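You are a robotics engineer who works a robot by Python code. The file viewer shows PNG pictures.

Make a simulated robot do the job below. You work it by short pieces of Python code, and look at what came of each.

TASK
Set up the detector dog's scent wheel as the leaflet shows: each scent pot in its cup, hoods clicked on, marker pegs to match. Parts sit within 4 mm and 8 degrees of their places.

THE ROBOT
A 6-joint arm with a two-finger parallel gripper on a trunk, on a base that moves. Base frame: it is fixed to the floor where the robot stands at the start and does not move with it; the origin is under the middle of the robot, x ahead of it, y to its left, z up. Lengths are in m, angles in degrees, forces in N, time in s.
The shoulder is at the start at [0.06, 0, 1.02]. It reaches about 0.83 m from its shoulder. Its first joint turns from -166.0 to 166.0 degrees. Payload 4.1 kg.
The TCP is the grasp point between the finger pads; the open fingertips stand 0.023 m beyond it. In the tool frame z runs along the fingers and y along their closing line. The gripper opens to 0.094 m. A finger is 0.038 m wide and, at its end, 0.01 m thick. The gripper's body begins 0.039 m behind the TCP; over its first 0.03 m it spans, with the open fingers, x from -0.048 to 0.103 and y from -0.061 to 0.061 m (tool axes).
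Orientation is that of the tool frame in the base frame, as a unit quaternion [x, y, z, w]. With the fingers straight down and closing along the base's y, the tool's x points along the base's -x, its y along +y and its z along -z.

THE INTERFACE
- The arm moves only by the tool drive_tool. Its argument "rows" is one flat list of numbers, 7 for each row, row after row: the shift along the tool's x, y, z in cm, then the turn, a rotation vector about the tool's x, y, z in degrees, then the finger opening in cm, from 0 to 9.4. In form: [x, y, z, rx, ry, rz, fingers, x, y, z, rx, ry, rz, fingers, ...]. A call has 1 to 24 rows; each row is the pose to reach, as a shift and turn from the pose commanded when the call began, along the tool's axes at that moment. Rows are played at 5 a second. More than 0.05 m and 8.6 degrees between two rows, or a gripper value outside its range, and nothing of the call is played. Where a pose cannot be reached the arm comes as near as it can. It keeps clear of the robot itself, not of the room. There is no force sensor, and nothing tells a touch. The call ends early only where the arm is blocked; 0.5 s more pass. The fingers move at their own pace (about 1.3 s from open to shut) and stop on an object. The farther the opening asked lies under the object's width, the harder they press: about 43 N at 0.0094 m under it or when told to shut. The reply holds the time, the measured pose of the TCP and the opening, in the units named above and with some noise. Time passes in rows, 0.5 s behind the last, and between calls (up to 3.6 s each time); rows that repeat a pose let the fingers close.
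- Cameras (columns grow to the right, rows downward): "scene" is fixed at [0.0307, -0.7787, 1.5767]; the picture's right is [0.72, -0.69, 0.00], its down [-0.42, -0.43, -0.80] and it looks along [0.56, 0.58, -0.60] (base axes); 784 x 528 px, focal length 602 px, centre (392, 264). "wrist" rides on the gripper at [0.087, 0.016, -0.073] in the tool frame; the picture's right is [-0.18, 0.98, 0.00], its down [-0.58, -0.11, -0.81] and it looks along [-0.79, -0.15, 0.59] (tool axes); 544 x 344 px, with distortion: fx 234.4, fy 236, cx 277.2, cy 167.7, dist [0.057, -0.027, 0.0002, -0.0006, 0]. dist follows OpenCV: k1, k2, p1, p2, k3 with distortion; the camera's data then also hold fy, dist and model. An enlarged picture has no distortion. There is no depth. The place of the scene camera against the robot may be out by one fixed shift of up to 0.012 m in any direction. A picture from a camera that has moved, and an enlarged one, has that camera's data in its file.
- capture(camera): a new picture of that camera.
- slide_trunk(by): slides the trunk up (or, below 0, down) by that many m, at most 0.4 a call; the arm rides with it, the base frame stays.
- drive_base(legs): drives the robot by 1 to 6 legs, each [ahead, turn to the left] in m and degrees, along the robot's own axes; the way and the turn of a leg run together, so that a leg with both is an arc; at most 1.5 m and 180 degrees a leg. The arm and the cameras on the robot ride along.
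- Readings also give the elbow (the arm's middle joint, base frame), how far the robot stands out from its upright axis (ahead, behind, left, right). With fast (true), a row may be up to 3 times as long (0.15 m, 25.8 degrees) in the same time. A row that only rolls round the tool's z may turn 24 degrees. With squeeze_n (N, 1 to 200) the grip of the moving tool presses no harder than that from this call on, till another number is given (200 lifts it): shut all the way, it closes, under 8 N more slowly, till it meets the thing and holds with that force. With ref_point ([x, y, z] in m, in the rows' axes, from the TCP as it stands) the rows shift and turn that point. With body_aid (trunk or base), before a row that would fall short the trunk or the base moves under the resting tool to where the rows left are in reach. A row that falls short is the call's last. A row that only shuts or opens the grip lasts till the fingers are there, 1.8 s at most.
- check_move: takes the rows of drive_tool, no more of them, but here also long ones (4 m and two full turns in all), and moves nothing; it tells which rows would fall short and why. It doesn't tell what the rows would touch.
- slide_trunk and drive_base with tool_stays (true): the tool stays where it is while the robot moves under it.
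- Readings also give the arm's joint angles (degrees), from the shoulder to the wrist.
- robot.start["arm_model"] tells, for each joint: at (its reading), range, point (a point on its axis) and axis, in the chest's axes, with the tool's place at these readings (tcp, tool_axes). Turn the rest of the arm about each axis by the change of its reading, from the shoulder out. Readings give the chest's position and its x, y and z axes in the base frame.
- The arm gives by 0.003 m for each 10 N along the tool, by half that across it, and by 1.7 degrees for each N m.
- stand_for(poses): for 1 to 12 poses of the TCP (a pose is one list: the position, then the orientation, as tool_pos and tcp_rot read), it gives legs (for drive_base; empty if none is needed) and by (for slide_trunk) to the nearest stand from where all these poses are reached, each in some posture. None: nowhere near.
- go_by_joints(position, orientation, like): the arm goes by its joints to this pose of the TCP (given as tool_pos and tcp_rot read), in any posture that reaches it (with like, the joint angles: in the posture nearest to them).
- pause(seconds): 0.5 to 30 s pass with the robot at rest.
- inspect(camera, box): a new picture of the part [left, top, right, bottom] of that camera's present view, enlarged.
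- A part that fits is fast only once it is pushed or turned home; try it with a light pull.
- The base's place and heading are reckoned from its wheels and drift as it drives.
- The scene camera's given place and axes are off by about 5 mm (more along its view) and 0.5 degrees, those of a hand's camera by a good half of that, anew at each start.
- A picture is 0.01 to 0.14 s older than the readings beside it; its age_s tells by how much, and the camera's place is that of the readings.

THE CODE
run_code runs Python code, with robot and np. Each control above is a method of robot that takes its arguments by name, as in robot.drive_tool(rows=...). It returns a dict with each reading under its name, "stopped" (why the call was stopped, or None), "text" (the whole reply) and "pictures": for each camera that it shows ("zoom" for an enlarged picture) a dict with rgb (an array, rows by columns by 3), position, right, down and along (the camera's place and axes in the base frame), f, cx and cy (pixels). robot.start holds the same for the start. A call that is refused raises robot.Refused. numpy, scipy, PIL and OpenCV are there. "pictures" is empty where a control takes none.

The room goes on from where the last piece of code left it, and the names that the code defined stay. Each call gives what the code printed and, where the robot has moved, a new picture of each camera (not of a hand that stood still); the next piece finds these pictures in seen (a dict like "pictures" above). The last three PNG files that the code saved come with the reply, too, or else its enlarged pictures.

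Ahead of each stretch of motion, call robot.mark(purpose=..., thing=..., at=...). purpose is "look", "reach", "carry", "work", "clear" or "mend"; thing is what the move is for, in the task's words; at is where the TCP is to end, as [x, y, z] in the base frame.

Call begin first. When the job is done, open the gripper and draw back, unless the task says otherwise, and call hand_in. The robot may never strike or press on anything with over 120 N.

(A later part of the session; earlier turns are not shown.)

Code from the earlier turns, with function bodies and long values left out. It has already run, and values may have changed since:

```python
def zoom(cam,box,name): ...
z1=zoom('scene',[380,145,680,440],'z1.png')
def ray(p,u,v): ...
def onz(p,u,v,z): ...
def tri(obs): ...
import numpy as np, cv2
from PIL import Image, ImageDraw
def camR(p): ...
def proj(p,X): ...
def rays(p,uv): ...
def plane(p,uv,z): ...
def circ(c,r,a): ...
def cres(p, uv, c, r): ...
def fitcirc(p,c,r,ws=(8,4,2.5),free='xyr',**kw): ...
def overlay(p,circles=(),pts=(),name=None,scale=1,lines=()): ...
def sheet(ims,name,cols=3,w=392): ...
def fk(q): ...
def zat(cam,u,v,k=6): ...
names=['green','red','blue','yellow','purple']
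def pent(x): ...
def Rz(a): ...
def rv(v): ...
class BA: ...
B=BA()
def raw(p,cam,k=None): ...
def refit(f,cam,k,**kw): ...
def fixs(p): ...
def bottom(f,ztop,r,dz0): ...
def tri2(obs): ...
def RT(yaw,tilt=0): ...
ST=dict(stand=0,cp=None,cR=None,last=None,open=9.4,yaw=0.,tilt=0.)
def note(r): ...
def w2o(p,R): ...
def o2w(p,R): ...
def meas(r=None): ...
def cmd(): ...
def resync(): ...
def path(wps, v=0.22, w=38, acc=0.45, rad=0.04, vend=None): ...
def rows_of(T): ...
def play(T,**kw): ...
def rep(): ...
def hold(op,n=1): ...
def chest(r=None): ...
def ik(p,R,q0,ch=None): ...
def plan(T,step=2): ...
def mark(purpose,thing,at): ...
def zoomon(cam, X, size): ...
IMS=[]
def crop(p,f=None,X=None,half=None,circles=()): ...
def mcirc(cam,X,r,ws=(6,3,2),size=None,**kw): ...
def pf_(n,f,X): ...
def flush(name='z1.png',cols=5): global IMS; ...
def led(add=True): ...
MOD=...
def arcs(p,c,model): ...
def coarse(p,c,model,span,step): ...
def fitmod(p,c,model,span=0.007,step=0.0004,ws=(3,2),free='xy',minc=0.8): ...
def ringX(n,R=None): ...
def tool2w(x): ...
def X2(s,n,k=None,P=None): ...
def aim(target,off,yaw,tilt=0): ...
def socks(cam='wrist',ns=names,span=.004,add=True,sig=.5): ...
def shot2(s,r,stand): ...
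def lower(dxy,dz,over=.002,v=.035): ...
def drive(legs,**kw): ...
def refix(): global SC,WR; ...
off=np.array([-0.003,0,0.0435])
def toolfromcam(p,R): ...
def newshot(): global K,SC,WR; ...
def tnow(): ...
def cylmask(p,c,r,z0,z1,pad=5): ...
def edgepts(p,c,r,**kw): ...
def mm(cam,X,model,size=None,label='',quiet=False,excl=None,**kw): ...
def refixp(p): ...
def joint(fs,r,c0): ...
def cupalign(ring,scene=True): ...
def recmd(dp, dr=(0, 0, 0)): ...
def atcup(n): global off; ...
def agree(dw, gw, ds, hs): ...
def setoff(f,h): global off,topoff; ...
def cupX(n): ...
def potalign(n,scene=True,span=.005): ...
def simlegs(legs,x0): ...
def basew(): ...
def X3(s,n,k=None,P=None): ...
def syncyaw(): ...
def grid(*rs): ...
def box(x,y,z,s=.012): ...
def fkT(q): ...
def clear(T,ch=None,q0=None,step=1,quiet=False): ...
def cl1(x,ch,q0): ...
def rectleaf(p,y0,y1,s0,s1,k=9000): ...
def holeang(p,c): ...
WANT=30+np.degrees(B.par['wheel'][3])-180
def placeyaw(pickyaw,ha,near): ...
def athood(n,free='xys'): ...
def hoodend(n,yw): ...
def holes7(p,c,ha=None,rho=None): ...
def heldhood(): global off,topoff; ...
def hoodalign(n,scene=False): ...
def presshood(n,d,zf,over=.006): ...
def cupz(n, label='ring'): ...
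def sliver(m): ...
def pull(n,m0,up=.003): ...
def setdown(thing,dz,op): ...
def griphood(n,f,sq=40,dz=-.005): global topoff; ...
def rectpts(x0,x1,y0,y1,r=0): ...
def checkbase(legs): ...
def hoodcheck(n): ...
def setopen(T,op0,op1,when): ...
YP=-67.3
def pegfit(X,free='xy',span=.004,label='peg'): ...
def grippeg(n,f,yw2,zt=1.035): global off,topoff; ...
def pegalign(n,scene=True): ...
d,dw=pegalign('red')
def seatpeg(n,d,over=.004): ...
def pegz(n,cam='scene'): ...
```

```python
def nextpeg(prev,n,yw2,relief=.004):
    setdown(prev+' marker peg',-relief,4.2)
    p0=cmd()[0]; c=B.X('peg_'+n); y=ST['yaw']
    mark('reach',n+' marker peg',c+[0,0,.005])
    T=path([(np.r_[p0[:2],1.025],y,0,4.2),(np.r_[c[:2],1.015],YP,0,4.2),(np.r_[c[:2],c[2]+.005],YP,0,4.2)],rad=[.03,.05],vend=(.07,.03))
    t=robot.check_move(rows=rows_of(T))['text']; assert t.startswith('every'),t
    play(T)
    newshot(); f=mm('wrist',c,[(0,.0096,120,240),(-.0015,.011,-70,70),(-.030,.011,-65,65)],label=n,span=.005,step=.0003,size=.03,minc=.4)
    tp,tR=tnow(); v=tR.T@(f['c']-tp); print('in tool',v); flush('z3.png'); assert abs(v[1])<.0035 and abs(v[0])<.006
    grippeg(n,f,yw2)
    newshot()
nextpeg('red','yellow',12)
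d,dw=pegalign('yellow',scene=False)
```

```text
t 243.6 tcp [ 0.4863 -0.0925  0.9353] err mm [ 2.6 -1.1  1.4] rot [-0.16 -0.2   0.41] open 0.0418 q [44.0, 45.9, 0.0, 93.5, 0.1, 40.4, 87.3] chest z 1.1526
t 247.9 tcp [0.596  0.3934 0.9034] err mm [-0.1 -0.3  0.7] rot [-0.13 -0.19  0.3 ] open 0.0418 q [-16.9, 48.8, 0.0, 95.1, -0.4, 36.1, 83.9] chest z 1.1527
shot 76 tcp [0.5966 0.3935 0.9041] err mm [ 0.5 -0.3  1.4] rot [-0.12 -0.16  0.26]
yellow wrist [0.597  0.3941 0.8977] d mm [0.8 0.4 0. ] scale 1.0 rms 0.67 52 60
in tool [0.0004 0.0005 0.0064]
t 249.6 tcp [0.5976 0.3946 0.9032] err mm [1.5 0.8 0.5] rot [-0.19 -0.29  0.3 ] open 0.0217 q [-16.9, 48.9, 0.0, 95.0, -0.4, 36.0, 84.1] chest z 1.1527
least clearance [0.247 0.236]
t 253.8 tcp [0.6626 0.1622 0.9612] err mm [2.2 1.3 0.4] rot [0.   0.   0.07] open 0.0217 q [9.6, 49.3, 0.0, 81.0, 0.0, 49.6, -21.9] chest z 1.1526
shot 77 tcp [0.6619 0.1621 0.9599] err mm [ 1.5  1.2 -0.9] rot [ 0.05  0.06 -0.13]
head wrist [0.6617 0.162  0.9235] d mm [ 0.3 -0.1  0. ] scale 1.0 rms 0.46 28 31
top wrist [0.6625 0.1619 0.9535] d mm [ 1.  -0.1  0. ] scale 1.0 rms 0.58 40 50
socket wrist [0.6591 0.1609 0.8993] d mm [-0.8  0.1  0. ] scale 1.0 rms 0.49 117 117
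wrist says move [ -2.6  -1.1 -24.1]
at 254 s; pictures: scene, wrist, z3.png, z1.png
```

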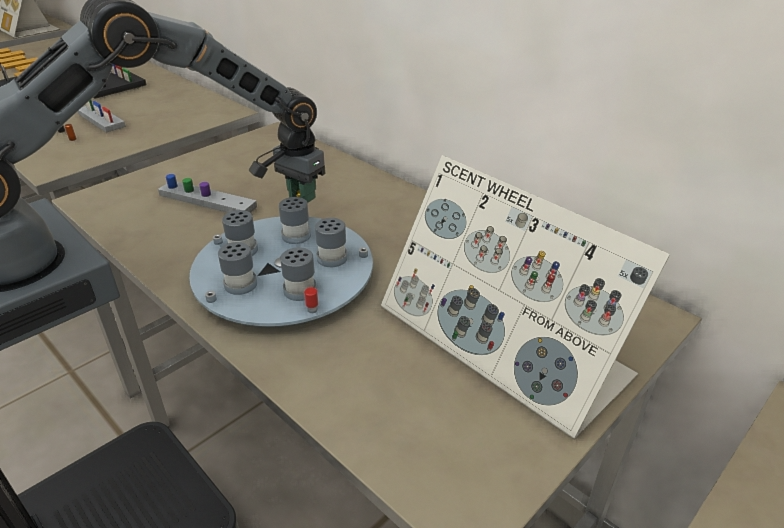

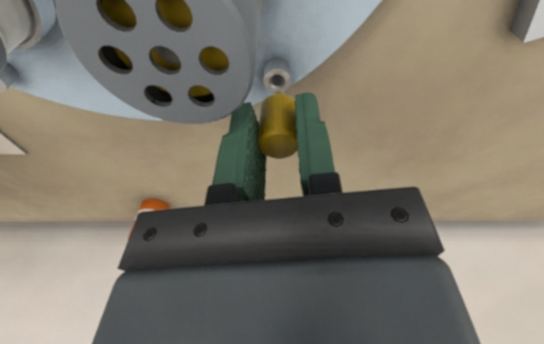

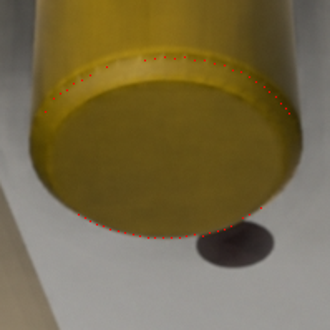

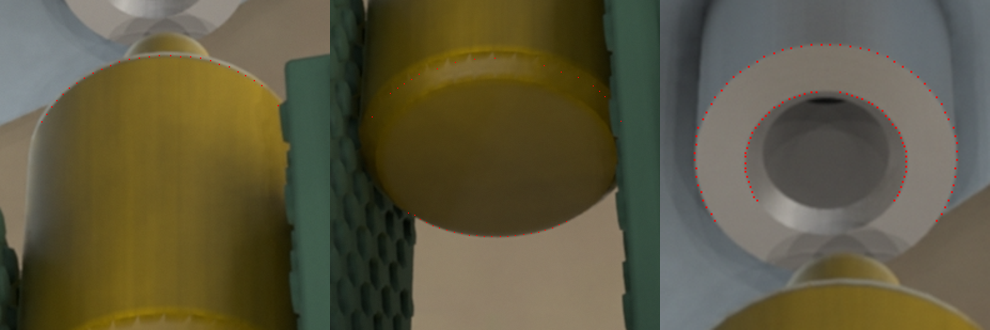

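```python
def depthfix(n):
    # true camera height from the neighbouring hood's hole pattern
    X=np.r_[cupX(n)[:2],.9632]; p=zoomon('wrist',X,.03)
    f=fitmod(p,X,MOD['hole'],span=.004,step=.0003); m,r,sd,ang=holes7(p,f['c'],ha=WANT,rho=.016); print('hood',((m-X)*1e3).round(1),'sd',round(sd*1e3,2)); return m-X
e=depthfix('yellow')
s_=mm('wrist',B.X('sock_yellow'),[(0,.00896,-120,120)],label='socket',span=.003,step=.0003,size=.02,free='xyz')
IMS.clear()
def pegmove(n,ez,ztop):
    global off
    off=np.array([off[0],0,ztop+.03]); Xh=tool2w(off)[0]
    g=mm('wrist',Xh,[(0,.011,-65,65)],free='xy',label='head',span=.002,step=.0002,size=.02,minc=.5)
    fr=mm('wrist',B.X('sock_'+n)+[0,0,ez],[(0,.009,-120,120),(0,.0055,-120,120)],label='socket',span=.005,step=.0003,size=.02,free='xy')
    IMS.clear(); d=fr['c']-g['c']; print('move',(d*1e3).round(1)); return d
d=pegmove('yellow',e[2],.0057)
assert np.linalg.norm(d[:2]-[-.0019,-.0009])<.0012
seatpeg('yellow',d); pegz('yellow','wrist'); flush()
```

```text
hood [ 0.2  0.5 -1. ] sd 0.02
socket wrist [0.6595 0.1609 0.8987] d mm [-0.5  0.1 -0.6] scale 1.0 rms 0.25 60 60
head wrist [0.6612 0.162  0.9242] d mm [-0.3 -0.1  0. ] scale 1.0 rms 0.39 29 31
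socket wrist [0.6598 0.1609 0.8983] d mm [-0.2  0.1  0. ] scale 1.0 rms 0.47 111 112
move [ -1.4  -1.1 -25.9]
t 255.1 tcp [0.6606 0.1607 0.9345] err mm [1.6 0.9 3.6] rot [ 0.01 -0.11  0.07] open 0.0217 q [9.8, 52.2, 0.0, 81.0, 0.1, 46.8, -22.2] chest z 1.1531
shot 78 tcp [0.6609 0.162  0.934 ] err mm [1.9 2.1 3.2] rot [ 0.03 -0.09  0.04]
head foot by the hand [0.6605 0.1619 0.8983] socket [0.66   0.1608 0.8993]
socket foot wrist [0.6608 0.1621 0.8853] d mm [0.8 1.2 0. ] scale 1.0 rms 0.57 23 32
yellow head foot no fit
at 255 s; pictures: scene, wrist, z2.png, z1.png
```

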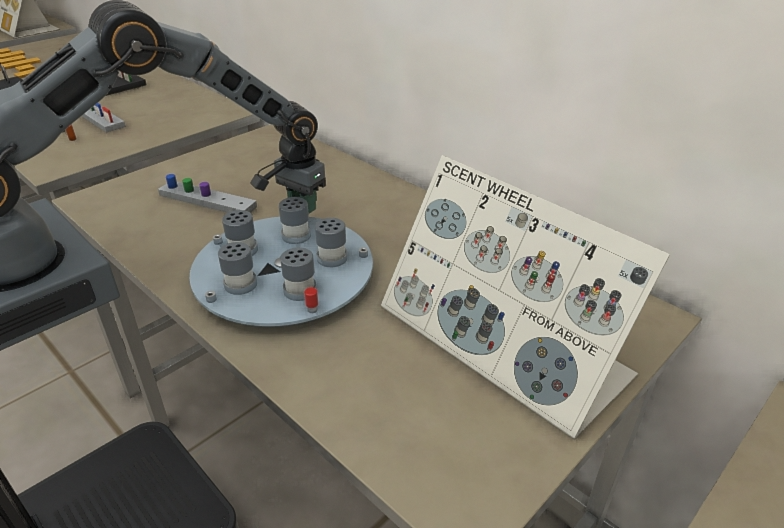

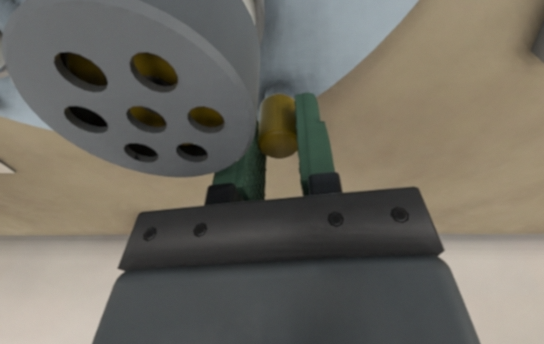

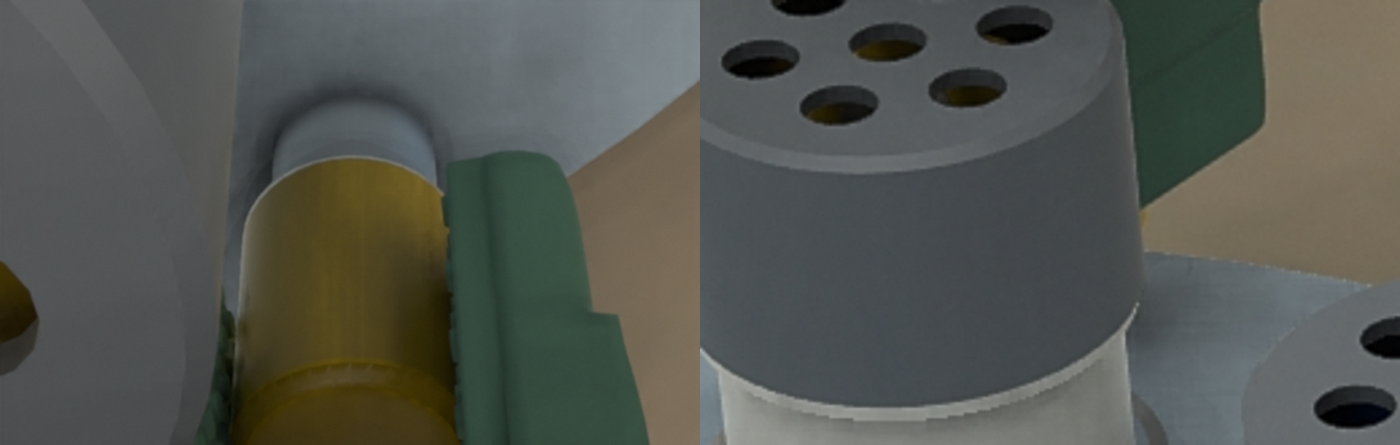

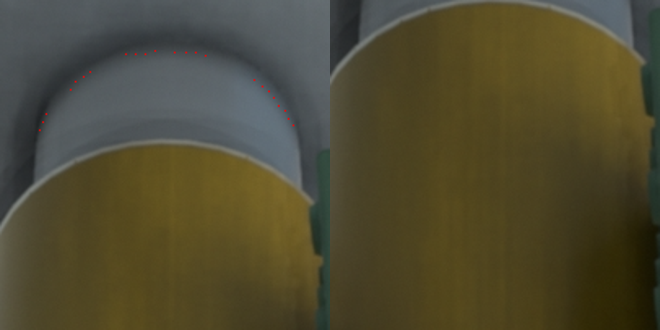

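```python
recmd([1.2,.7,.3])
nextpeg('yellow','blue',-60,relief=.0025)
d,dw=pegalign('blue')
e=depthfix('blue')
```

```text
t 256.0 tcp [0.6602 0.161  0.9319] err mm [ 0.   0.5 -1.8] rot [ 0.13 -0.1  -0.04] open 0.0418 q [9.8, 52.2, 0.0, 81.2, 0.1, 46.5, -22.2] chest z 1.1527
t 260.1 tcp [0.5372 0.5306 0.9014] err mm [-1.2 -1.4 -1.3] rot [-0.03  0.16  0.3 ] open 0.0418 q [-34.4, 49.7, 0.0, 93.5, 0.2, 37.0, 101.0] chest z 1.1528
shot 79 tcp [0.5382 0.5305 0.902 ] err mm [-0.3 -1.5 -0.7] rot [0.11 0.09 0.18]
blue wrist [0.5398 0.5326 0.8977] d mm [1.3 0.7 0. ] scale 1.0 rms 0.51 57 61
in tool [0.0013 0.0023 0.0043]
t 261.8 tcp [0.538  0.5309 0.903 ] err mm [-0.4 -1.1  0.3] rot [-0.1   0.06  0.3 ] open 0.0218 q [-34.5, 49.6, 0.0, 93.4, 0.1, 37.0, 101.1] chest z 1.1528
least clearance [0.089 0.06 ]
t 266.9 tcp [ 0.6663 -0.0307  0.9597] err mm [ 0.8 -1.2  1.1] rot [-0.06 -0.1   0.4 ] open 0.0216 q [27.7, 62.5, 0.0, 55.9, -0.1, 61.5, 31.7] chest z 1.1528
shot 80 tcp [ 0.6668 -0.0311  0.9593] err mm [ 1.3 -1.7  0.7] rot [-0.05  0.11  0.3 ]
head wrist [ 0.6663 -0.0299  0.925 ] d mm [0.3 0.1 0. ] scale 1.0 rms 0.38 30 30
top wrist [ 0.6662 -0.0296  0.955 ] d mm [0.2 0.4 0. ] scale 1.0 rms 0.54 39 50
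socket wrist [ 0.6655 -0.0293  0.8993] d mm [ 0.8 -1.   0. ] scale 1.0 rms 0.55 112 113
wrist says move [ -0.8   0.6 -25.7]
head scene [ 0.6641 -0.0319  0.925 ] d mm [-1.4 -3.1  0. ] scale 1.0 rms 0.25 28 35
scene says move [  0.6   3.7 -25.7]
e mm -1.5 wrist [ -1.2   1.8 -24.2] scene [ -0.8   2.  -24.2]
hood [ 1.1 -0.8  0.5] sd 0.01
at 267 s; pictures: scene, wrist, z3.png, z1.png
```

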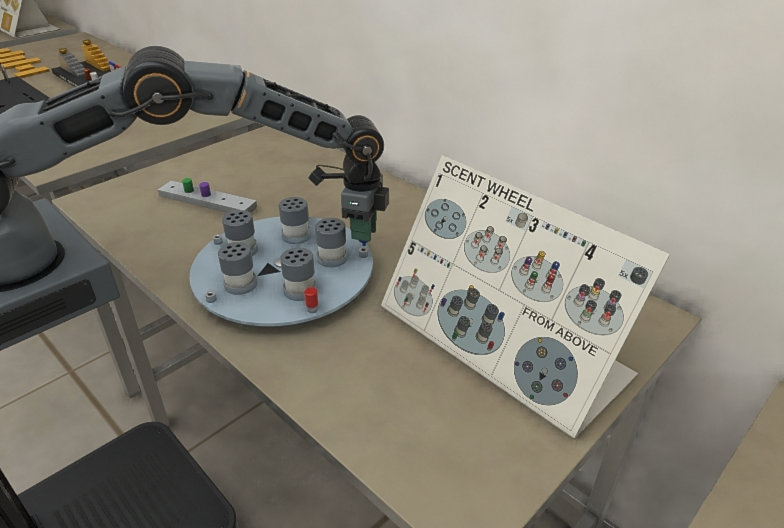

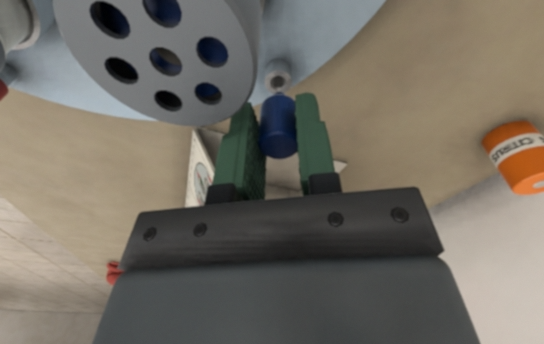

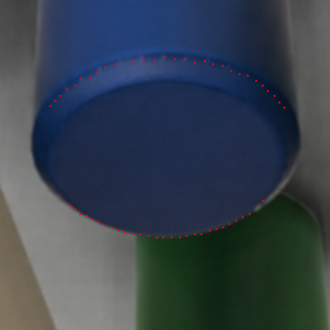

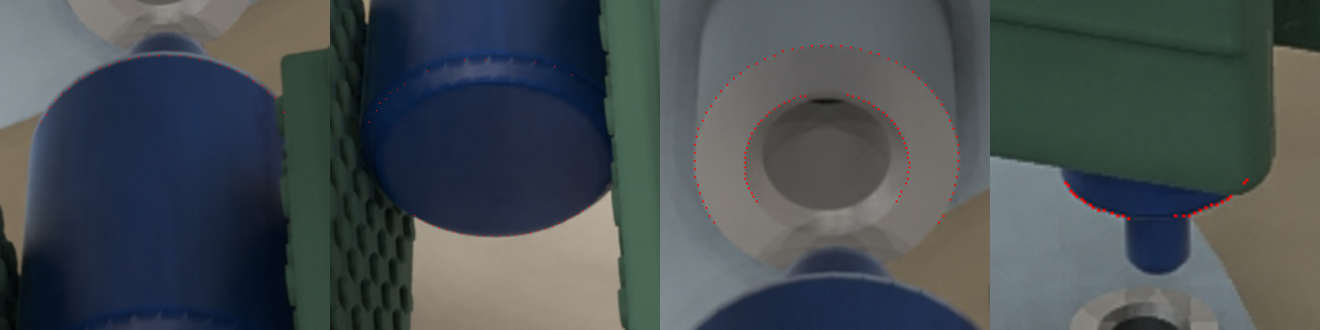

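```python
seatpeg('blue',d); pegz('blue'); flush()
```

```text
t 268.3 tcp [ 0.6649 -0.0295  0.9351] err mm [ 0.5 -1.9  4.6] rot [-0.21 -0.14  0.25] open 0.0216 q [27.6, 64.7, 0.0, 56.2, -0.1, 58.9, 31.9] chest z 1.1529
shot 81 tcp [ 0.6656 -0.0287  0.934 ] err mm [ 1.1 -1.2  3.5] rot [-0.19 -0.25  0.25]
head foot by the hand [ 0.665  -0.0277  0.8997] socket [ 0.6648 -0.0283  0.8993]
blue head foot scene [ 0.6648 -0.0283  0.8993] d mm [0. 0. 0.] scale 1.0 rms 0.52 31 34
at 268 s; pictures: scene, wrist, z2.png, z1.png
```

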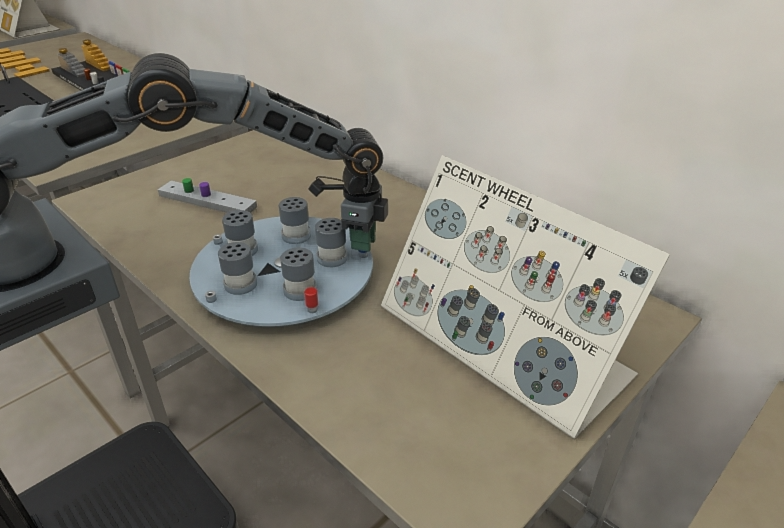

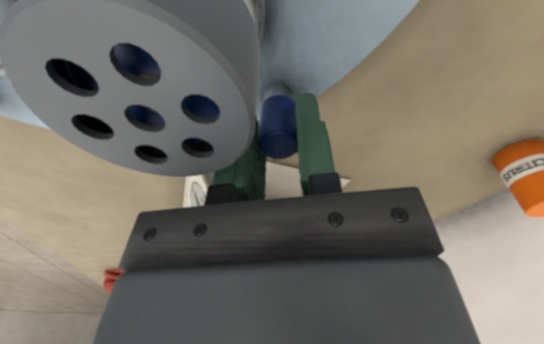

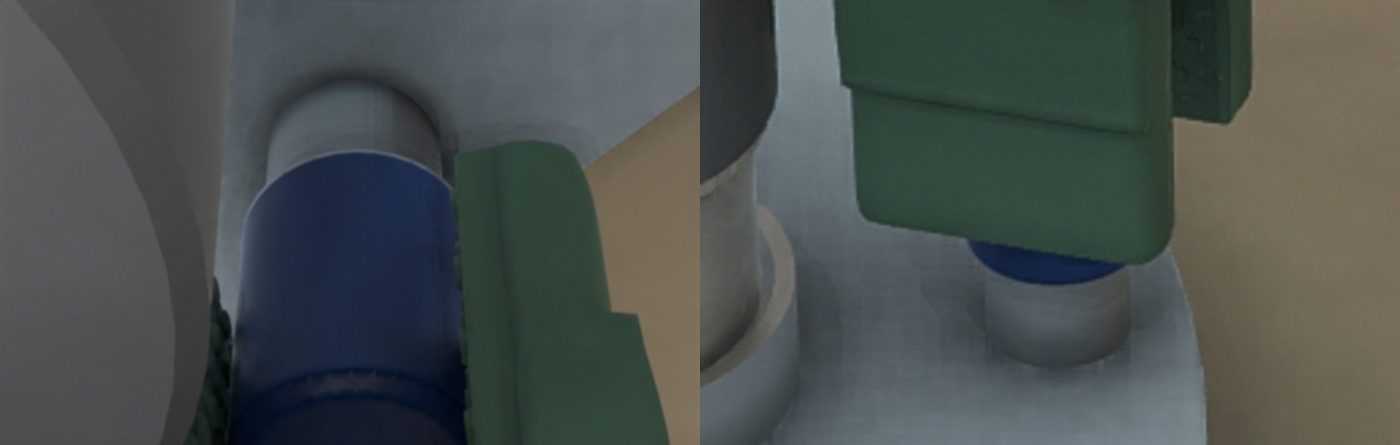

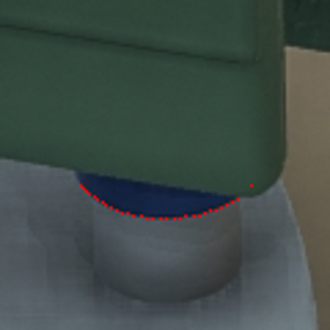

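```python
nextpeg('blue','purple',-70,relief=.004)
d,dw=pegalign('purple')
```

```text
t 269.2 tcp [ 0.6657 -0.0283  0.9356] err mm [ 1.3 -0.7  1.1] rot [-0.21 -0.14  0.25] open 0.0417 q [27.6, 64.4, 0.0, 56.6, -0.2, 58.7, 31.9] chest z 1.1527
t 273.4 tcp [0.576  0.4396 0.9024] err mm [-1.7 -0.6 -0.3] rot [-0.06 -0.1   0.55] open 0.0417 q [-22.8, 48.6, 0.0, 95.8, -0.3, 35.7, 89.6] chest z 1.1528
shot 82 tcp [0.578  0.4398 0.9025] err mm [ 0.2 -0.3 -0.2] rot [-0.2  -0.11  0.4 ]
purple wrist [0.5778 0.4402 0.8977] d mm [ 0.1 -0.   0. ] scale 1.0 rms 0.52 55 61
in tool [0.0004 0.     0.0048]
t 275.3 tcp [0.5757 0.4396 0.9021] err mm [-2.  -0.6 -0.6] rot [-0.06 -0.1   0.55] open 0.0222 q [-22.8, 48.6, 0.0, 95.9, -0.4, 35.6, 89.7] chest z 1.1528
least clearance [0.362 0.351]
t 278.7 tcp [0.4773 0.2132 0.9582] err mm [-1.5 -1.1 -1. ] rot [0.16 0.03 0.29] open 0.0222 q [6.6, 25.2, 0.0, 127.9, 0.4, 26.8, 62.5] chest z 1.1528
shot 83 tcp [0.4777 0.2131 0.9578] err mm [-1.1 -1.3 -1.4] rot [ 0.22 -0.13  0.14]
head wrist [0.4775 0.2136 0.9229] d mm [-0.1  0.   0. ] scale 1.0 rms 0.48 30 31
top wrist [0.4777 0.2132 0.9529] d mm [ 0.1 -0.4  0. ] scale 1.0 rms 0.62 37 53
socket wrist [0.4786 0.2154 0.8993] d mm [-0.1  0.7  0. ] scale 1.0 rms 0.64 100 105
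wrist says move [  1.1   1.8 -23.6]
head scene [0.4788 0.2156 0.9229] d mm [1.2 2.7 0. ] scale 1.0 rms 0.16 35 37
scene says move [ -0.1  -0.9 -23.6]
e mm 1.1 wrist [  1.2   0.9 -24.7] scene [  0.7   0.8 -24.7]
at 279 s; pictures: scene, wrist, z3.png, z1.png
```

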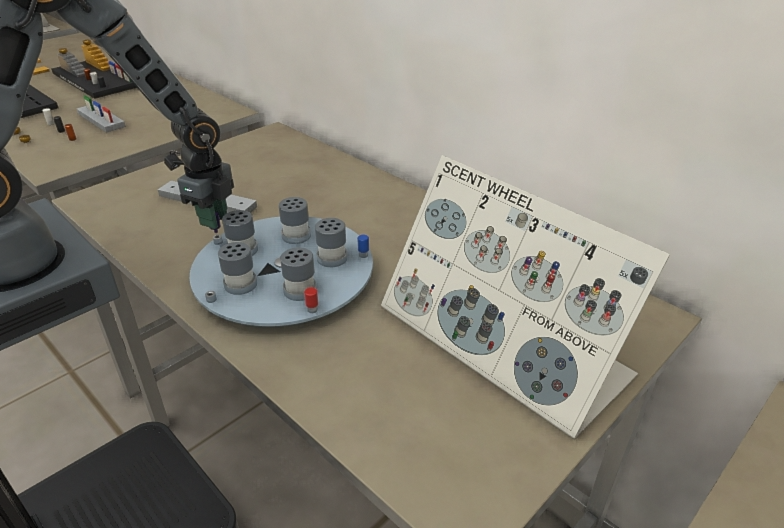

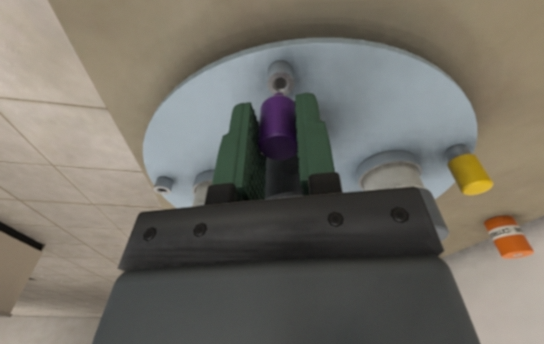

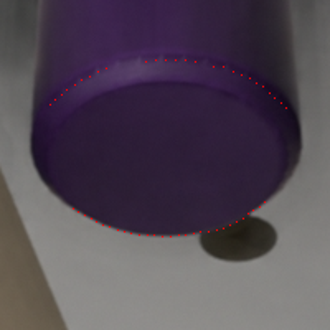

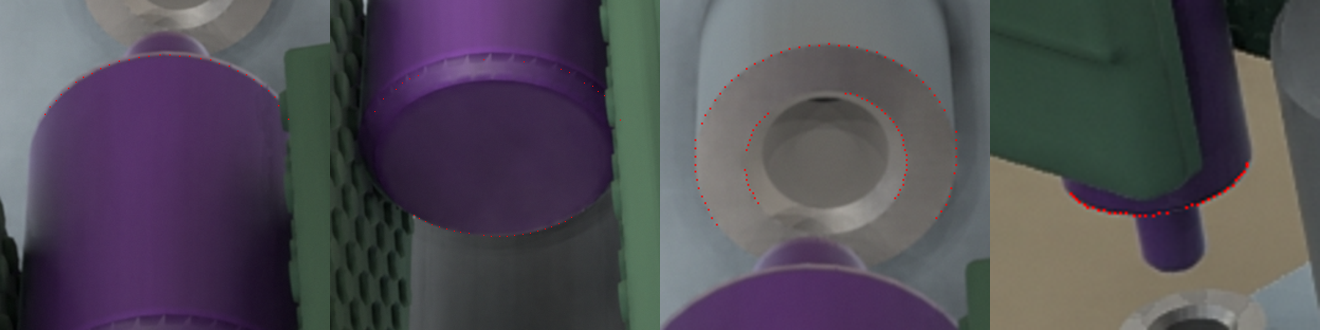

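```python
X=B.X('sock_yellow'); p=zoomon('wrist',X+[0,0,.01],.04); overlay(p,name='z3.png',scale=1.6,circles=[(X+[0,0,.03],.0096),(X,.011),(X-[0,0,.014],.009)])
seatpeg('purple',d); pegz('purple'); flush()
```

```text
t 280.1 tcp [0.4801 0.2147 0.9345] err mm [ 0.3 -0.4  4.1] rot [0.16 0.03 0.2 ] open 0.0222 q [6.4, 29.7, 0.0, 127.1, 0.4, 23.1, 62.8] chest z 1.153
shot 84 tcp [0.4786 0.2136 0.9341] err mm [-1.2 -1.5  3.7] rot [ 0.19 -0.11  0.1 ]
head foot by the hand [0.4785 0.2141 0.8993] socket [0.4787 0.2147 0.8993]
purple head foot scene [0.4787 0.2147 0.8993] d mm [ 0.  0. -0.] scale 1.0 rms 0.45 35 35
at 280 s; pictures: scene, wrist, z3.png, z2.png, z1.png
```

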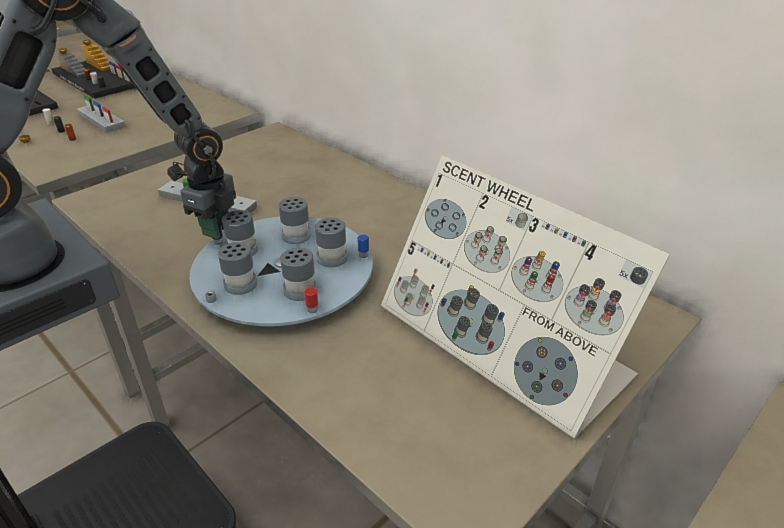

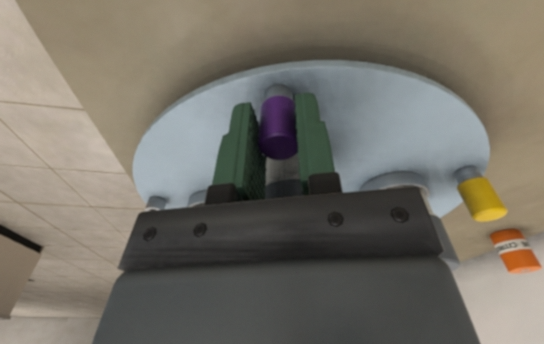

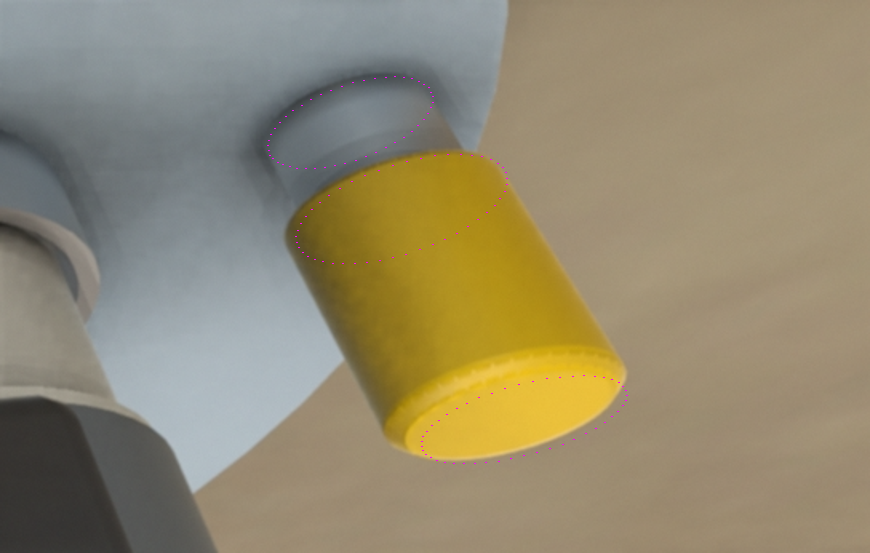

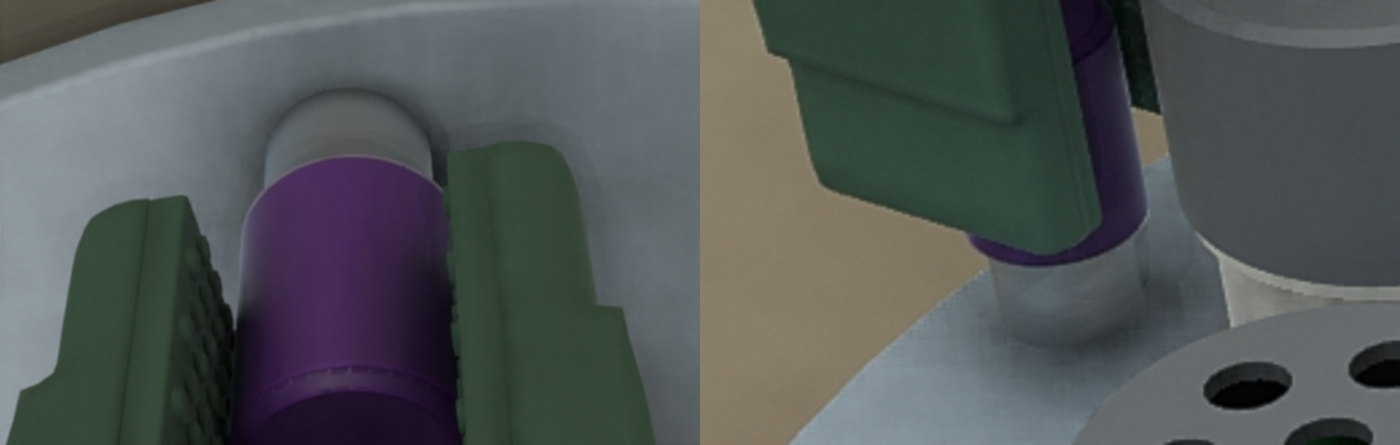

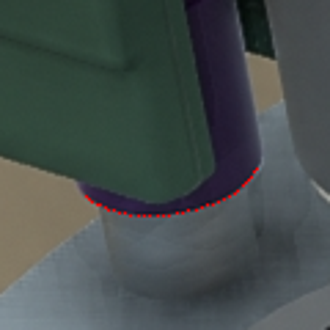

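```python
nextpeg('purple','green',-5,relief=.0035)
d,dw=pegalign('green')
```

```text
t 281.0 tcp [0.4802 0.2148 0.9344] err mm [ 0.4 -0.3  0.5] rot [0.16 0.03 0.29] open 0.0418 q [6.4, 29.6, 0.0, 127.2, 0.4, 23.1, 62.8] chest z 1.1527
t 284.2 tcp [0.5567 0.4844 0.9015] err mm [-1.  -1.4 -1.2] rot [ 0.16  0.03 -0.02] open 0.0418 q [-28.6, 48.8, 0.0, 95.5, 0.2, 35.6, 95.4] chest z 1.1528
shot 85 tcp [0.5577 0.4848 0.9006] err mm [ 0.1 -1.  -2.1] rot [ 0.14  0.04 -0.08]
green wrist [0.5582 0.4868 0.8977] d mm [0.5 1.  0. ] scale 1.0 rms 0.62 55 56
in tool [0.0016 0.0012 0.0029]
t 286.0 tcp [0.5558 0.4835 0.9021] err mm [-1.9 -2.4 -0.6] rot [ 0.    0.   -0.02] open 0.022 q [-28.6, 48.7, 0.0, 95.6, 0.1, 35.7, 95.6] chest z 1.1528
least clearance [0.344 0.274]
t 290.4 tcp [0.3726 0.0572 0.9581] err mm [-0.5 -1.6  0.9] rot [-0.12 -0.11  0.21] open 0.022 q [38.7, 21.4, 0.0, 135.5, -0.4, 22.9, -33.8] chest z 1.1528
shot 86 tcp [0.3741 0.0572 0.9574] err mm [ 1.  -1.5  0.2] rot [-0.24 -0.09  0.12]
head wrist [0.3725 0.0576 0.9245] d mm [0.  0.4 0. ] scale 1.0 rms 0.24 30 31
top wrist [0.3721 0.0578 0.9545] d mm [-0.4  0.6  0. ] scale 1.0 rms 0.62 39 56
socket wrist [0.3718 0.0594 0.8993] d mm [0.3 0.5 0. ] scale 1.0 rms 0.4 116 118
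wrist says move [ -0.8   1.8 -25.2]
head scene [0.3724 0.0551 0.9245] d mm [ 0.2 -2.   0. ] scale 1.0 rms 0.44 32 33
scene says move [ -1.    3.8 -25.2]
e mm -1.1 wrist [ -1.7   2.1 -24.1] scene [ -1.6   2.5 -24.1]
at 290 s; pictures: scene, wrist, z3.png, z1.png
```

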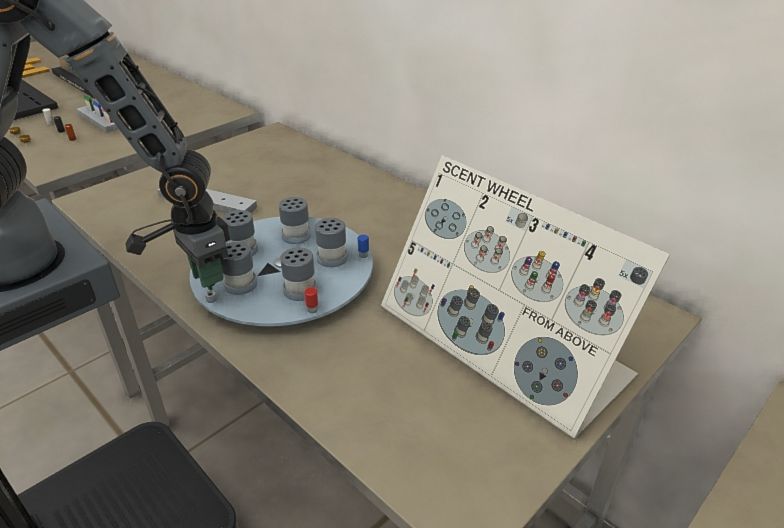

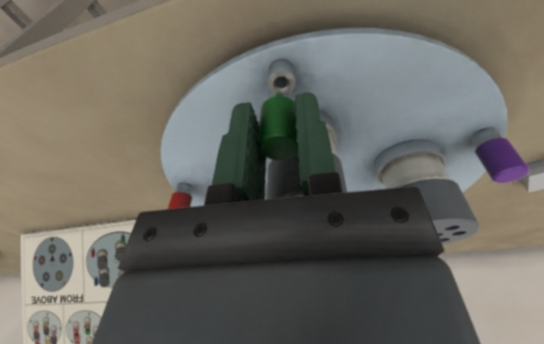

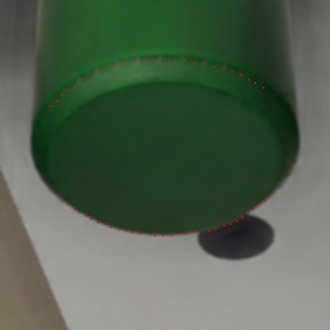

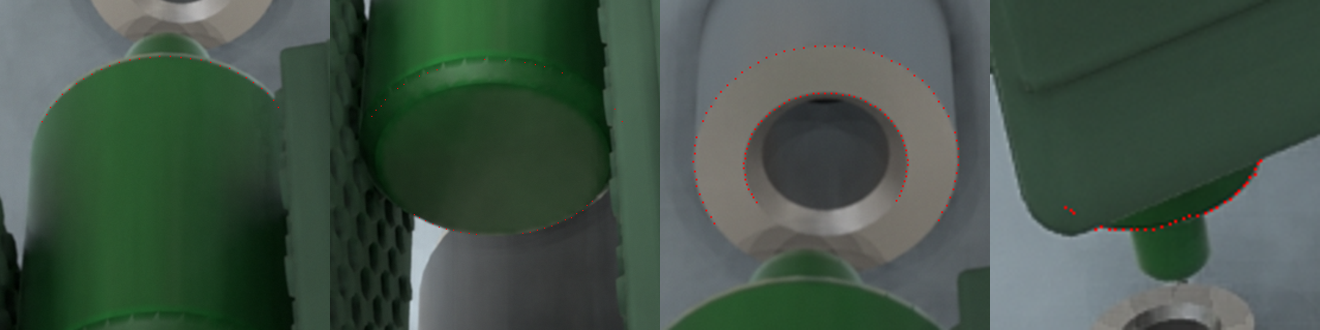

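```python
seatpeg('green',d); pegz('green'); flush()
```

```text
t 291.9 tcp [0.3719 0.0591 0.9333] err mm [ 0.4 -2.   4.2] rot [-0.12 -0.11  0.21] open 0.022 q [38.6, 25.9, 0.0, 135.5, -0.5, 18.5, -33.6] chest z 1.1531
shot 87 tcp [0.3715 0.0593 0.9342] err mm [ 0.  -1.7  5.1] rot [-0.25  0.02  0.2 ]
head foot by the hand [0.3698 0.0593 0.9013] socket [0.3714 0.0589 0.8993]
green head foot scene [0.3714 0.0589 0.8994] d mm [0.  0.  0.1] scale 1.0 rms 0.54 29 32
at 292 s; pictures: scene, wrist, z2.png, z1.png
```

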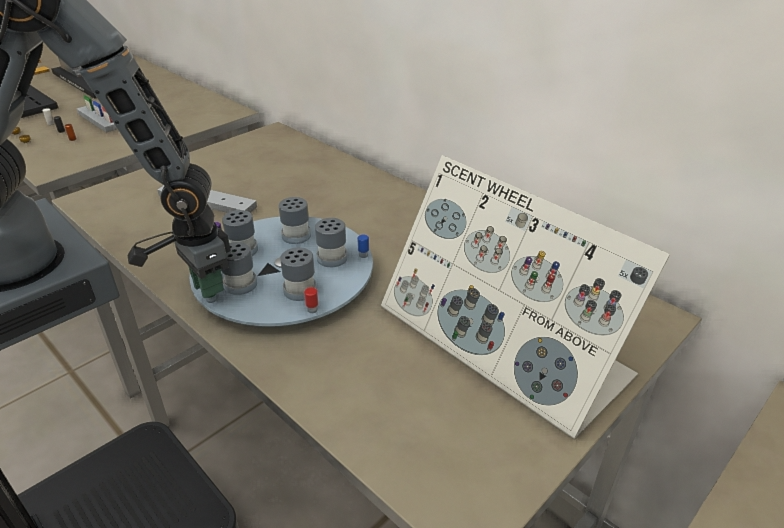

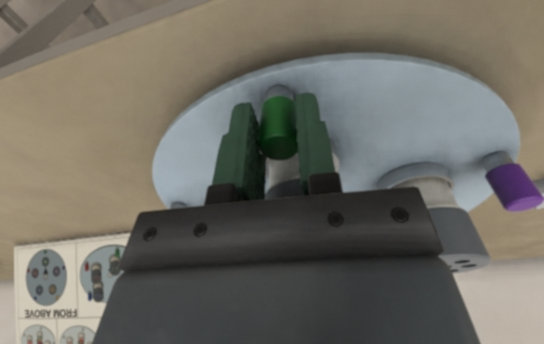

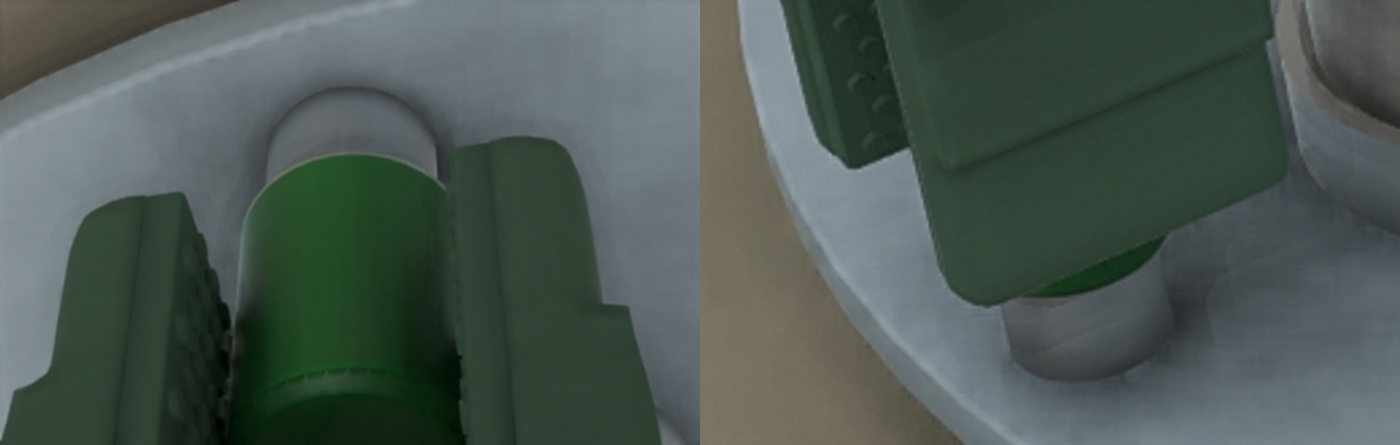

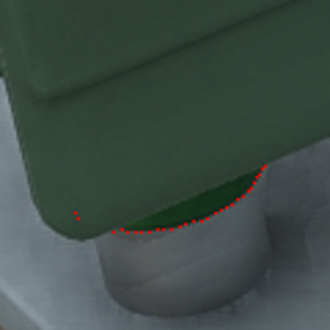

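```python
setdown('green marker peg',-.004,4.2)
p0=cmd()[0]; fin=np.r_[p0[:2]+[-.01,0],1.12]
mark('clear','scent wheel',fin)
T=path([(np.r_[p0[:2],1.02],ST['yaw'],0,4.2),(fin,ST['yaw'],0,4.2)],rad=.04,v=.2)
T=setopen(T,4.2,9.4,lambda T:T[:,2]>1.01)
play(T)
newshot()
for n in names: hoodcheck(n)
for n in ['green','red','blue','purple']:
    X=B.X('sock_'+n)+[0,0,.03]; mm('scene',X,'peg',label=n+' peg',span=.003,free='xy',size=.035,minc=.5)
mm('wrist',B.X('sock_yellow')+[0,0,.03],[(0,.0096,120,240),(-.0015,.011,-70,70)],label='yellow peg',span=.004,size=.03)
flush()
fz=zoom('scene',[150,160,400,330],'z2.png')
# leaflet, rack and the spare pot against the start
a0=z1['rgb'].astype(float); a1=zoom('scene',[380,145,680,440],'tmp.png')['rgb'].astype(float); import os; os.remove('tmp.png')
print('leaflet shift px',cv2.phaseCorrelate(a0[60:480,150:560].mean(2),a1[60:480,150:560].mean(2))[0])
p=zoomon('wrist',[.93,-.04,.89],.08)
if p is not None: overlay(p,circles=[(np.array([.9317,-.0394,.9135]),.021)],name='z3.png')
```

```text
t 292.9 tcp [0.3735 0.0604 0.9337] err mm [ 2.  -0.6  0.6] rot [-0.12 -0.11  0.21] open 0.042 q [38.4, 25.8, 0.0, 135.6, -0.5, 18.5, -33.4] chest z 1.1527
t 294.8 tcp [0.3616 0.0597 1.121 ] err mm [ 0.1 -1.3  1. ] rot [-0.12 -0.11  0.21] open 0.0935 q [39.7, -5.0, 0.0, 131.1, -0.2, 53.8, -35.1] chest z 1.1528
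shot 88 tcp [0.3615 0.0607 1.1218] err mm [ 0.1 -0.3  1.8] rot [-0.18 -0.03  0.38]
green top off mm (at z .9628) [ 0.1  1.2 -0. ] holes 31.6 foot z 0.9269
red top off mm (at z .9628) [ 1.2  0.7 -0. ] holes 31.4 foot z 0.9269
blue top off mm (at z .9628) [ 0.8  0.8 -0. ] holes 31.4 foot z 0.9269
yellow top off mm (at z .9628) [ 0.8  1.  -0. ] holes 31.5 foot z 0.9269
purple top off mm (at z .9628) [ 0.8  1.1 -0. ] holes 31.5 foot z 0.9269
green peg scene [0.3715 0.0596 0.9293] d mm [0.  0.7 0. ] scale 1.0 rms 0.48 127 148
red peg scene [ 0.4865 -0.0913  0.9293] d mm [ 0. -0.  0.] scale 1.0 rms 0.41 118 148
blue peg scene [ 0.6652 -0.0282  0.9293] d mm [0.4 0.1 0. ] scale 1.0 rms 0.35 134 151
purple peg scene [0.4792 0.2148 0.9293] d mm [0.5 0.1 0. ] scale 1.0 rms 0.33 127 149
yellow peg wrist [0.6622 0.1649 0.9293] d mm [2.3 4.  0. ] scale 1.0 rms 0.61 26 45
leaflet shift px (-0.02487940252149201, -0.00736173274484031)
at 295 s; pictures: scene, wrist, z1.png, z2.png, z3.png
```

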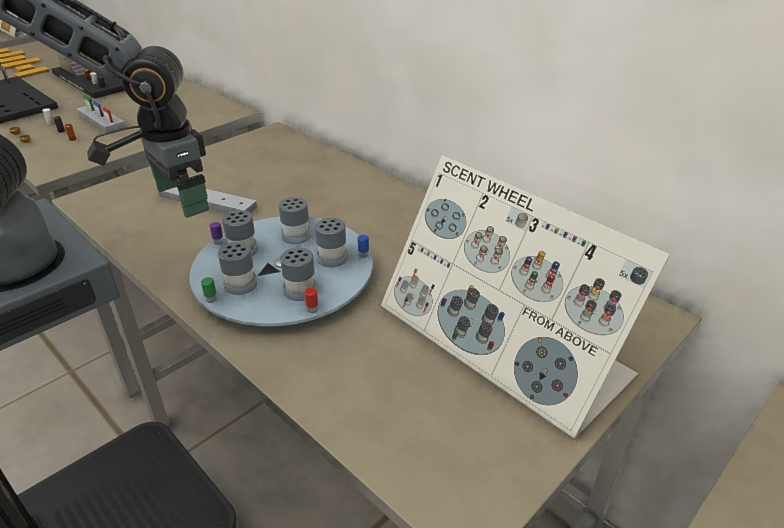

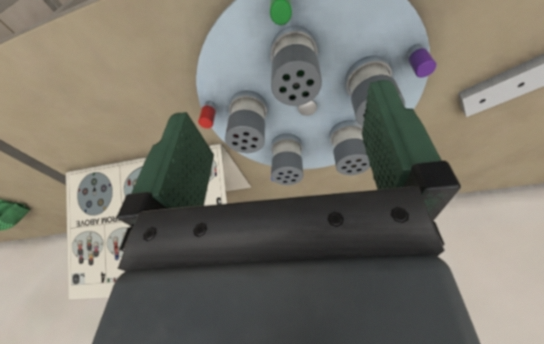

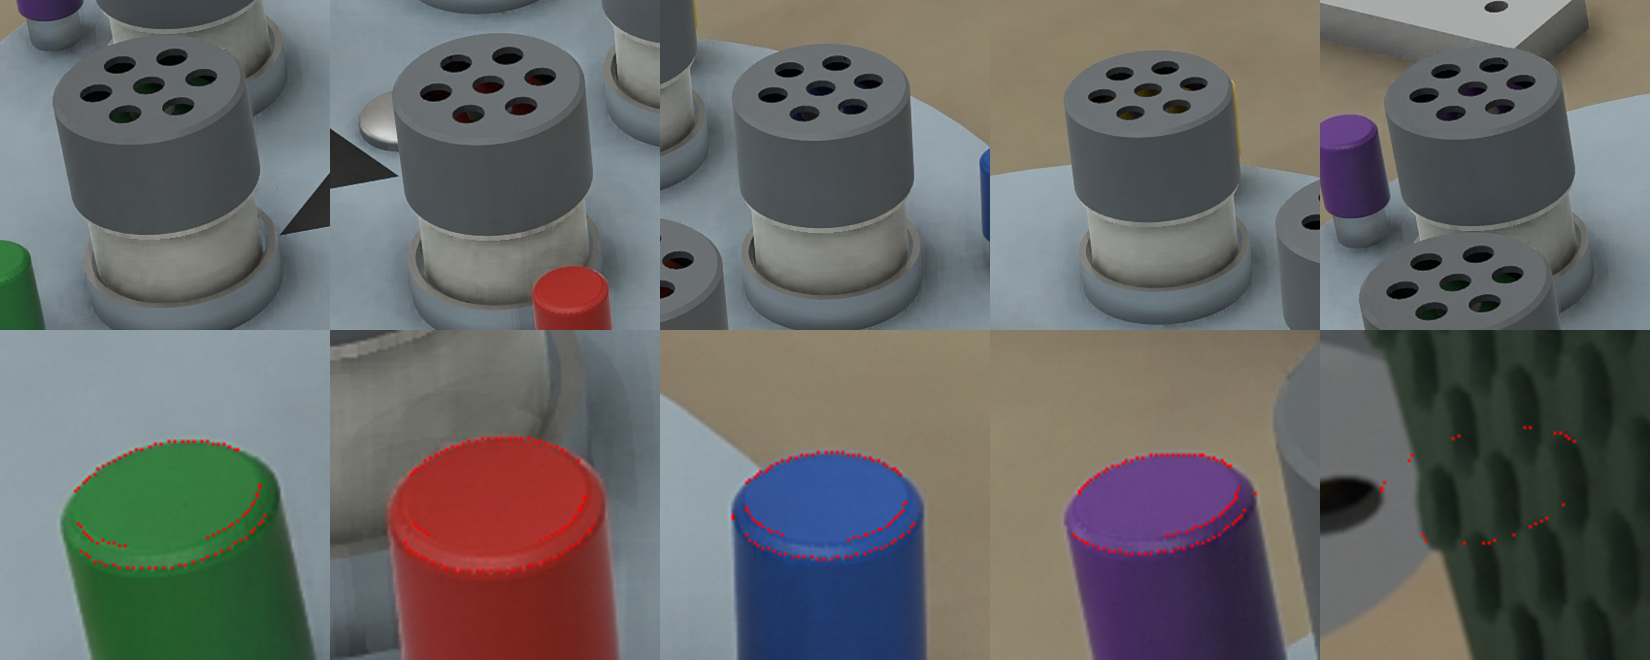

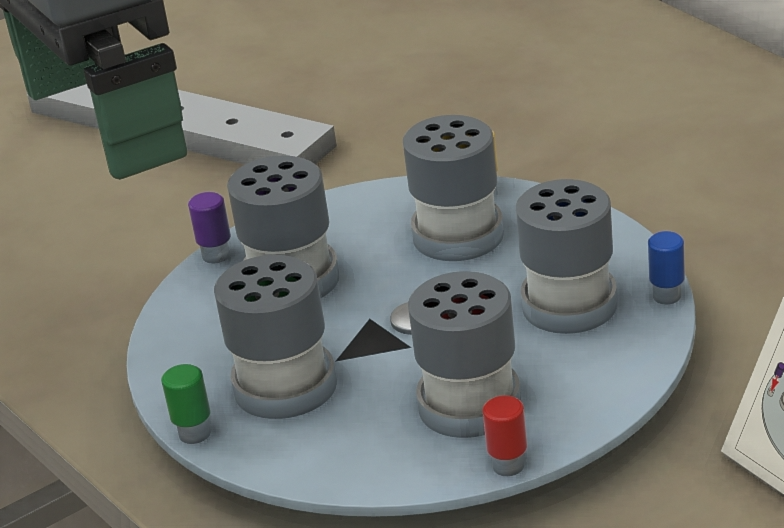

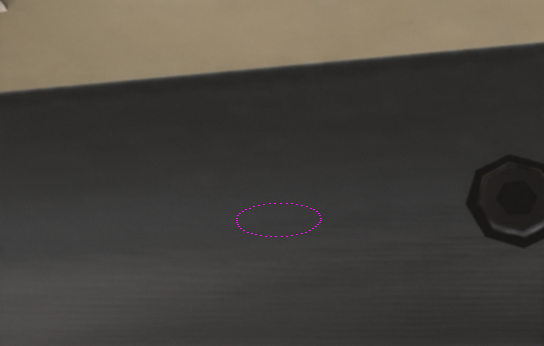

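Request:
hand_in()

```text
Handed in.
```

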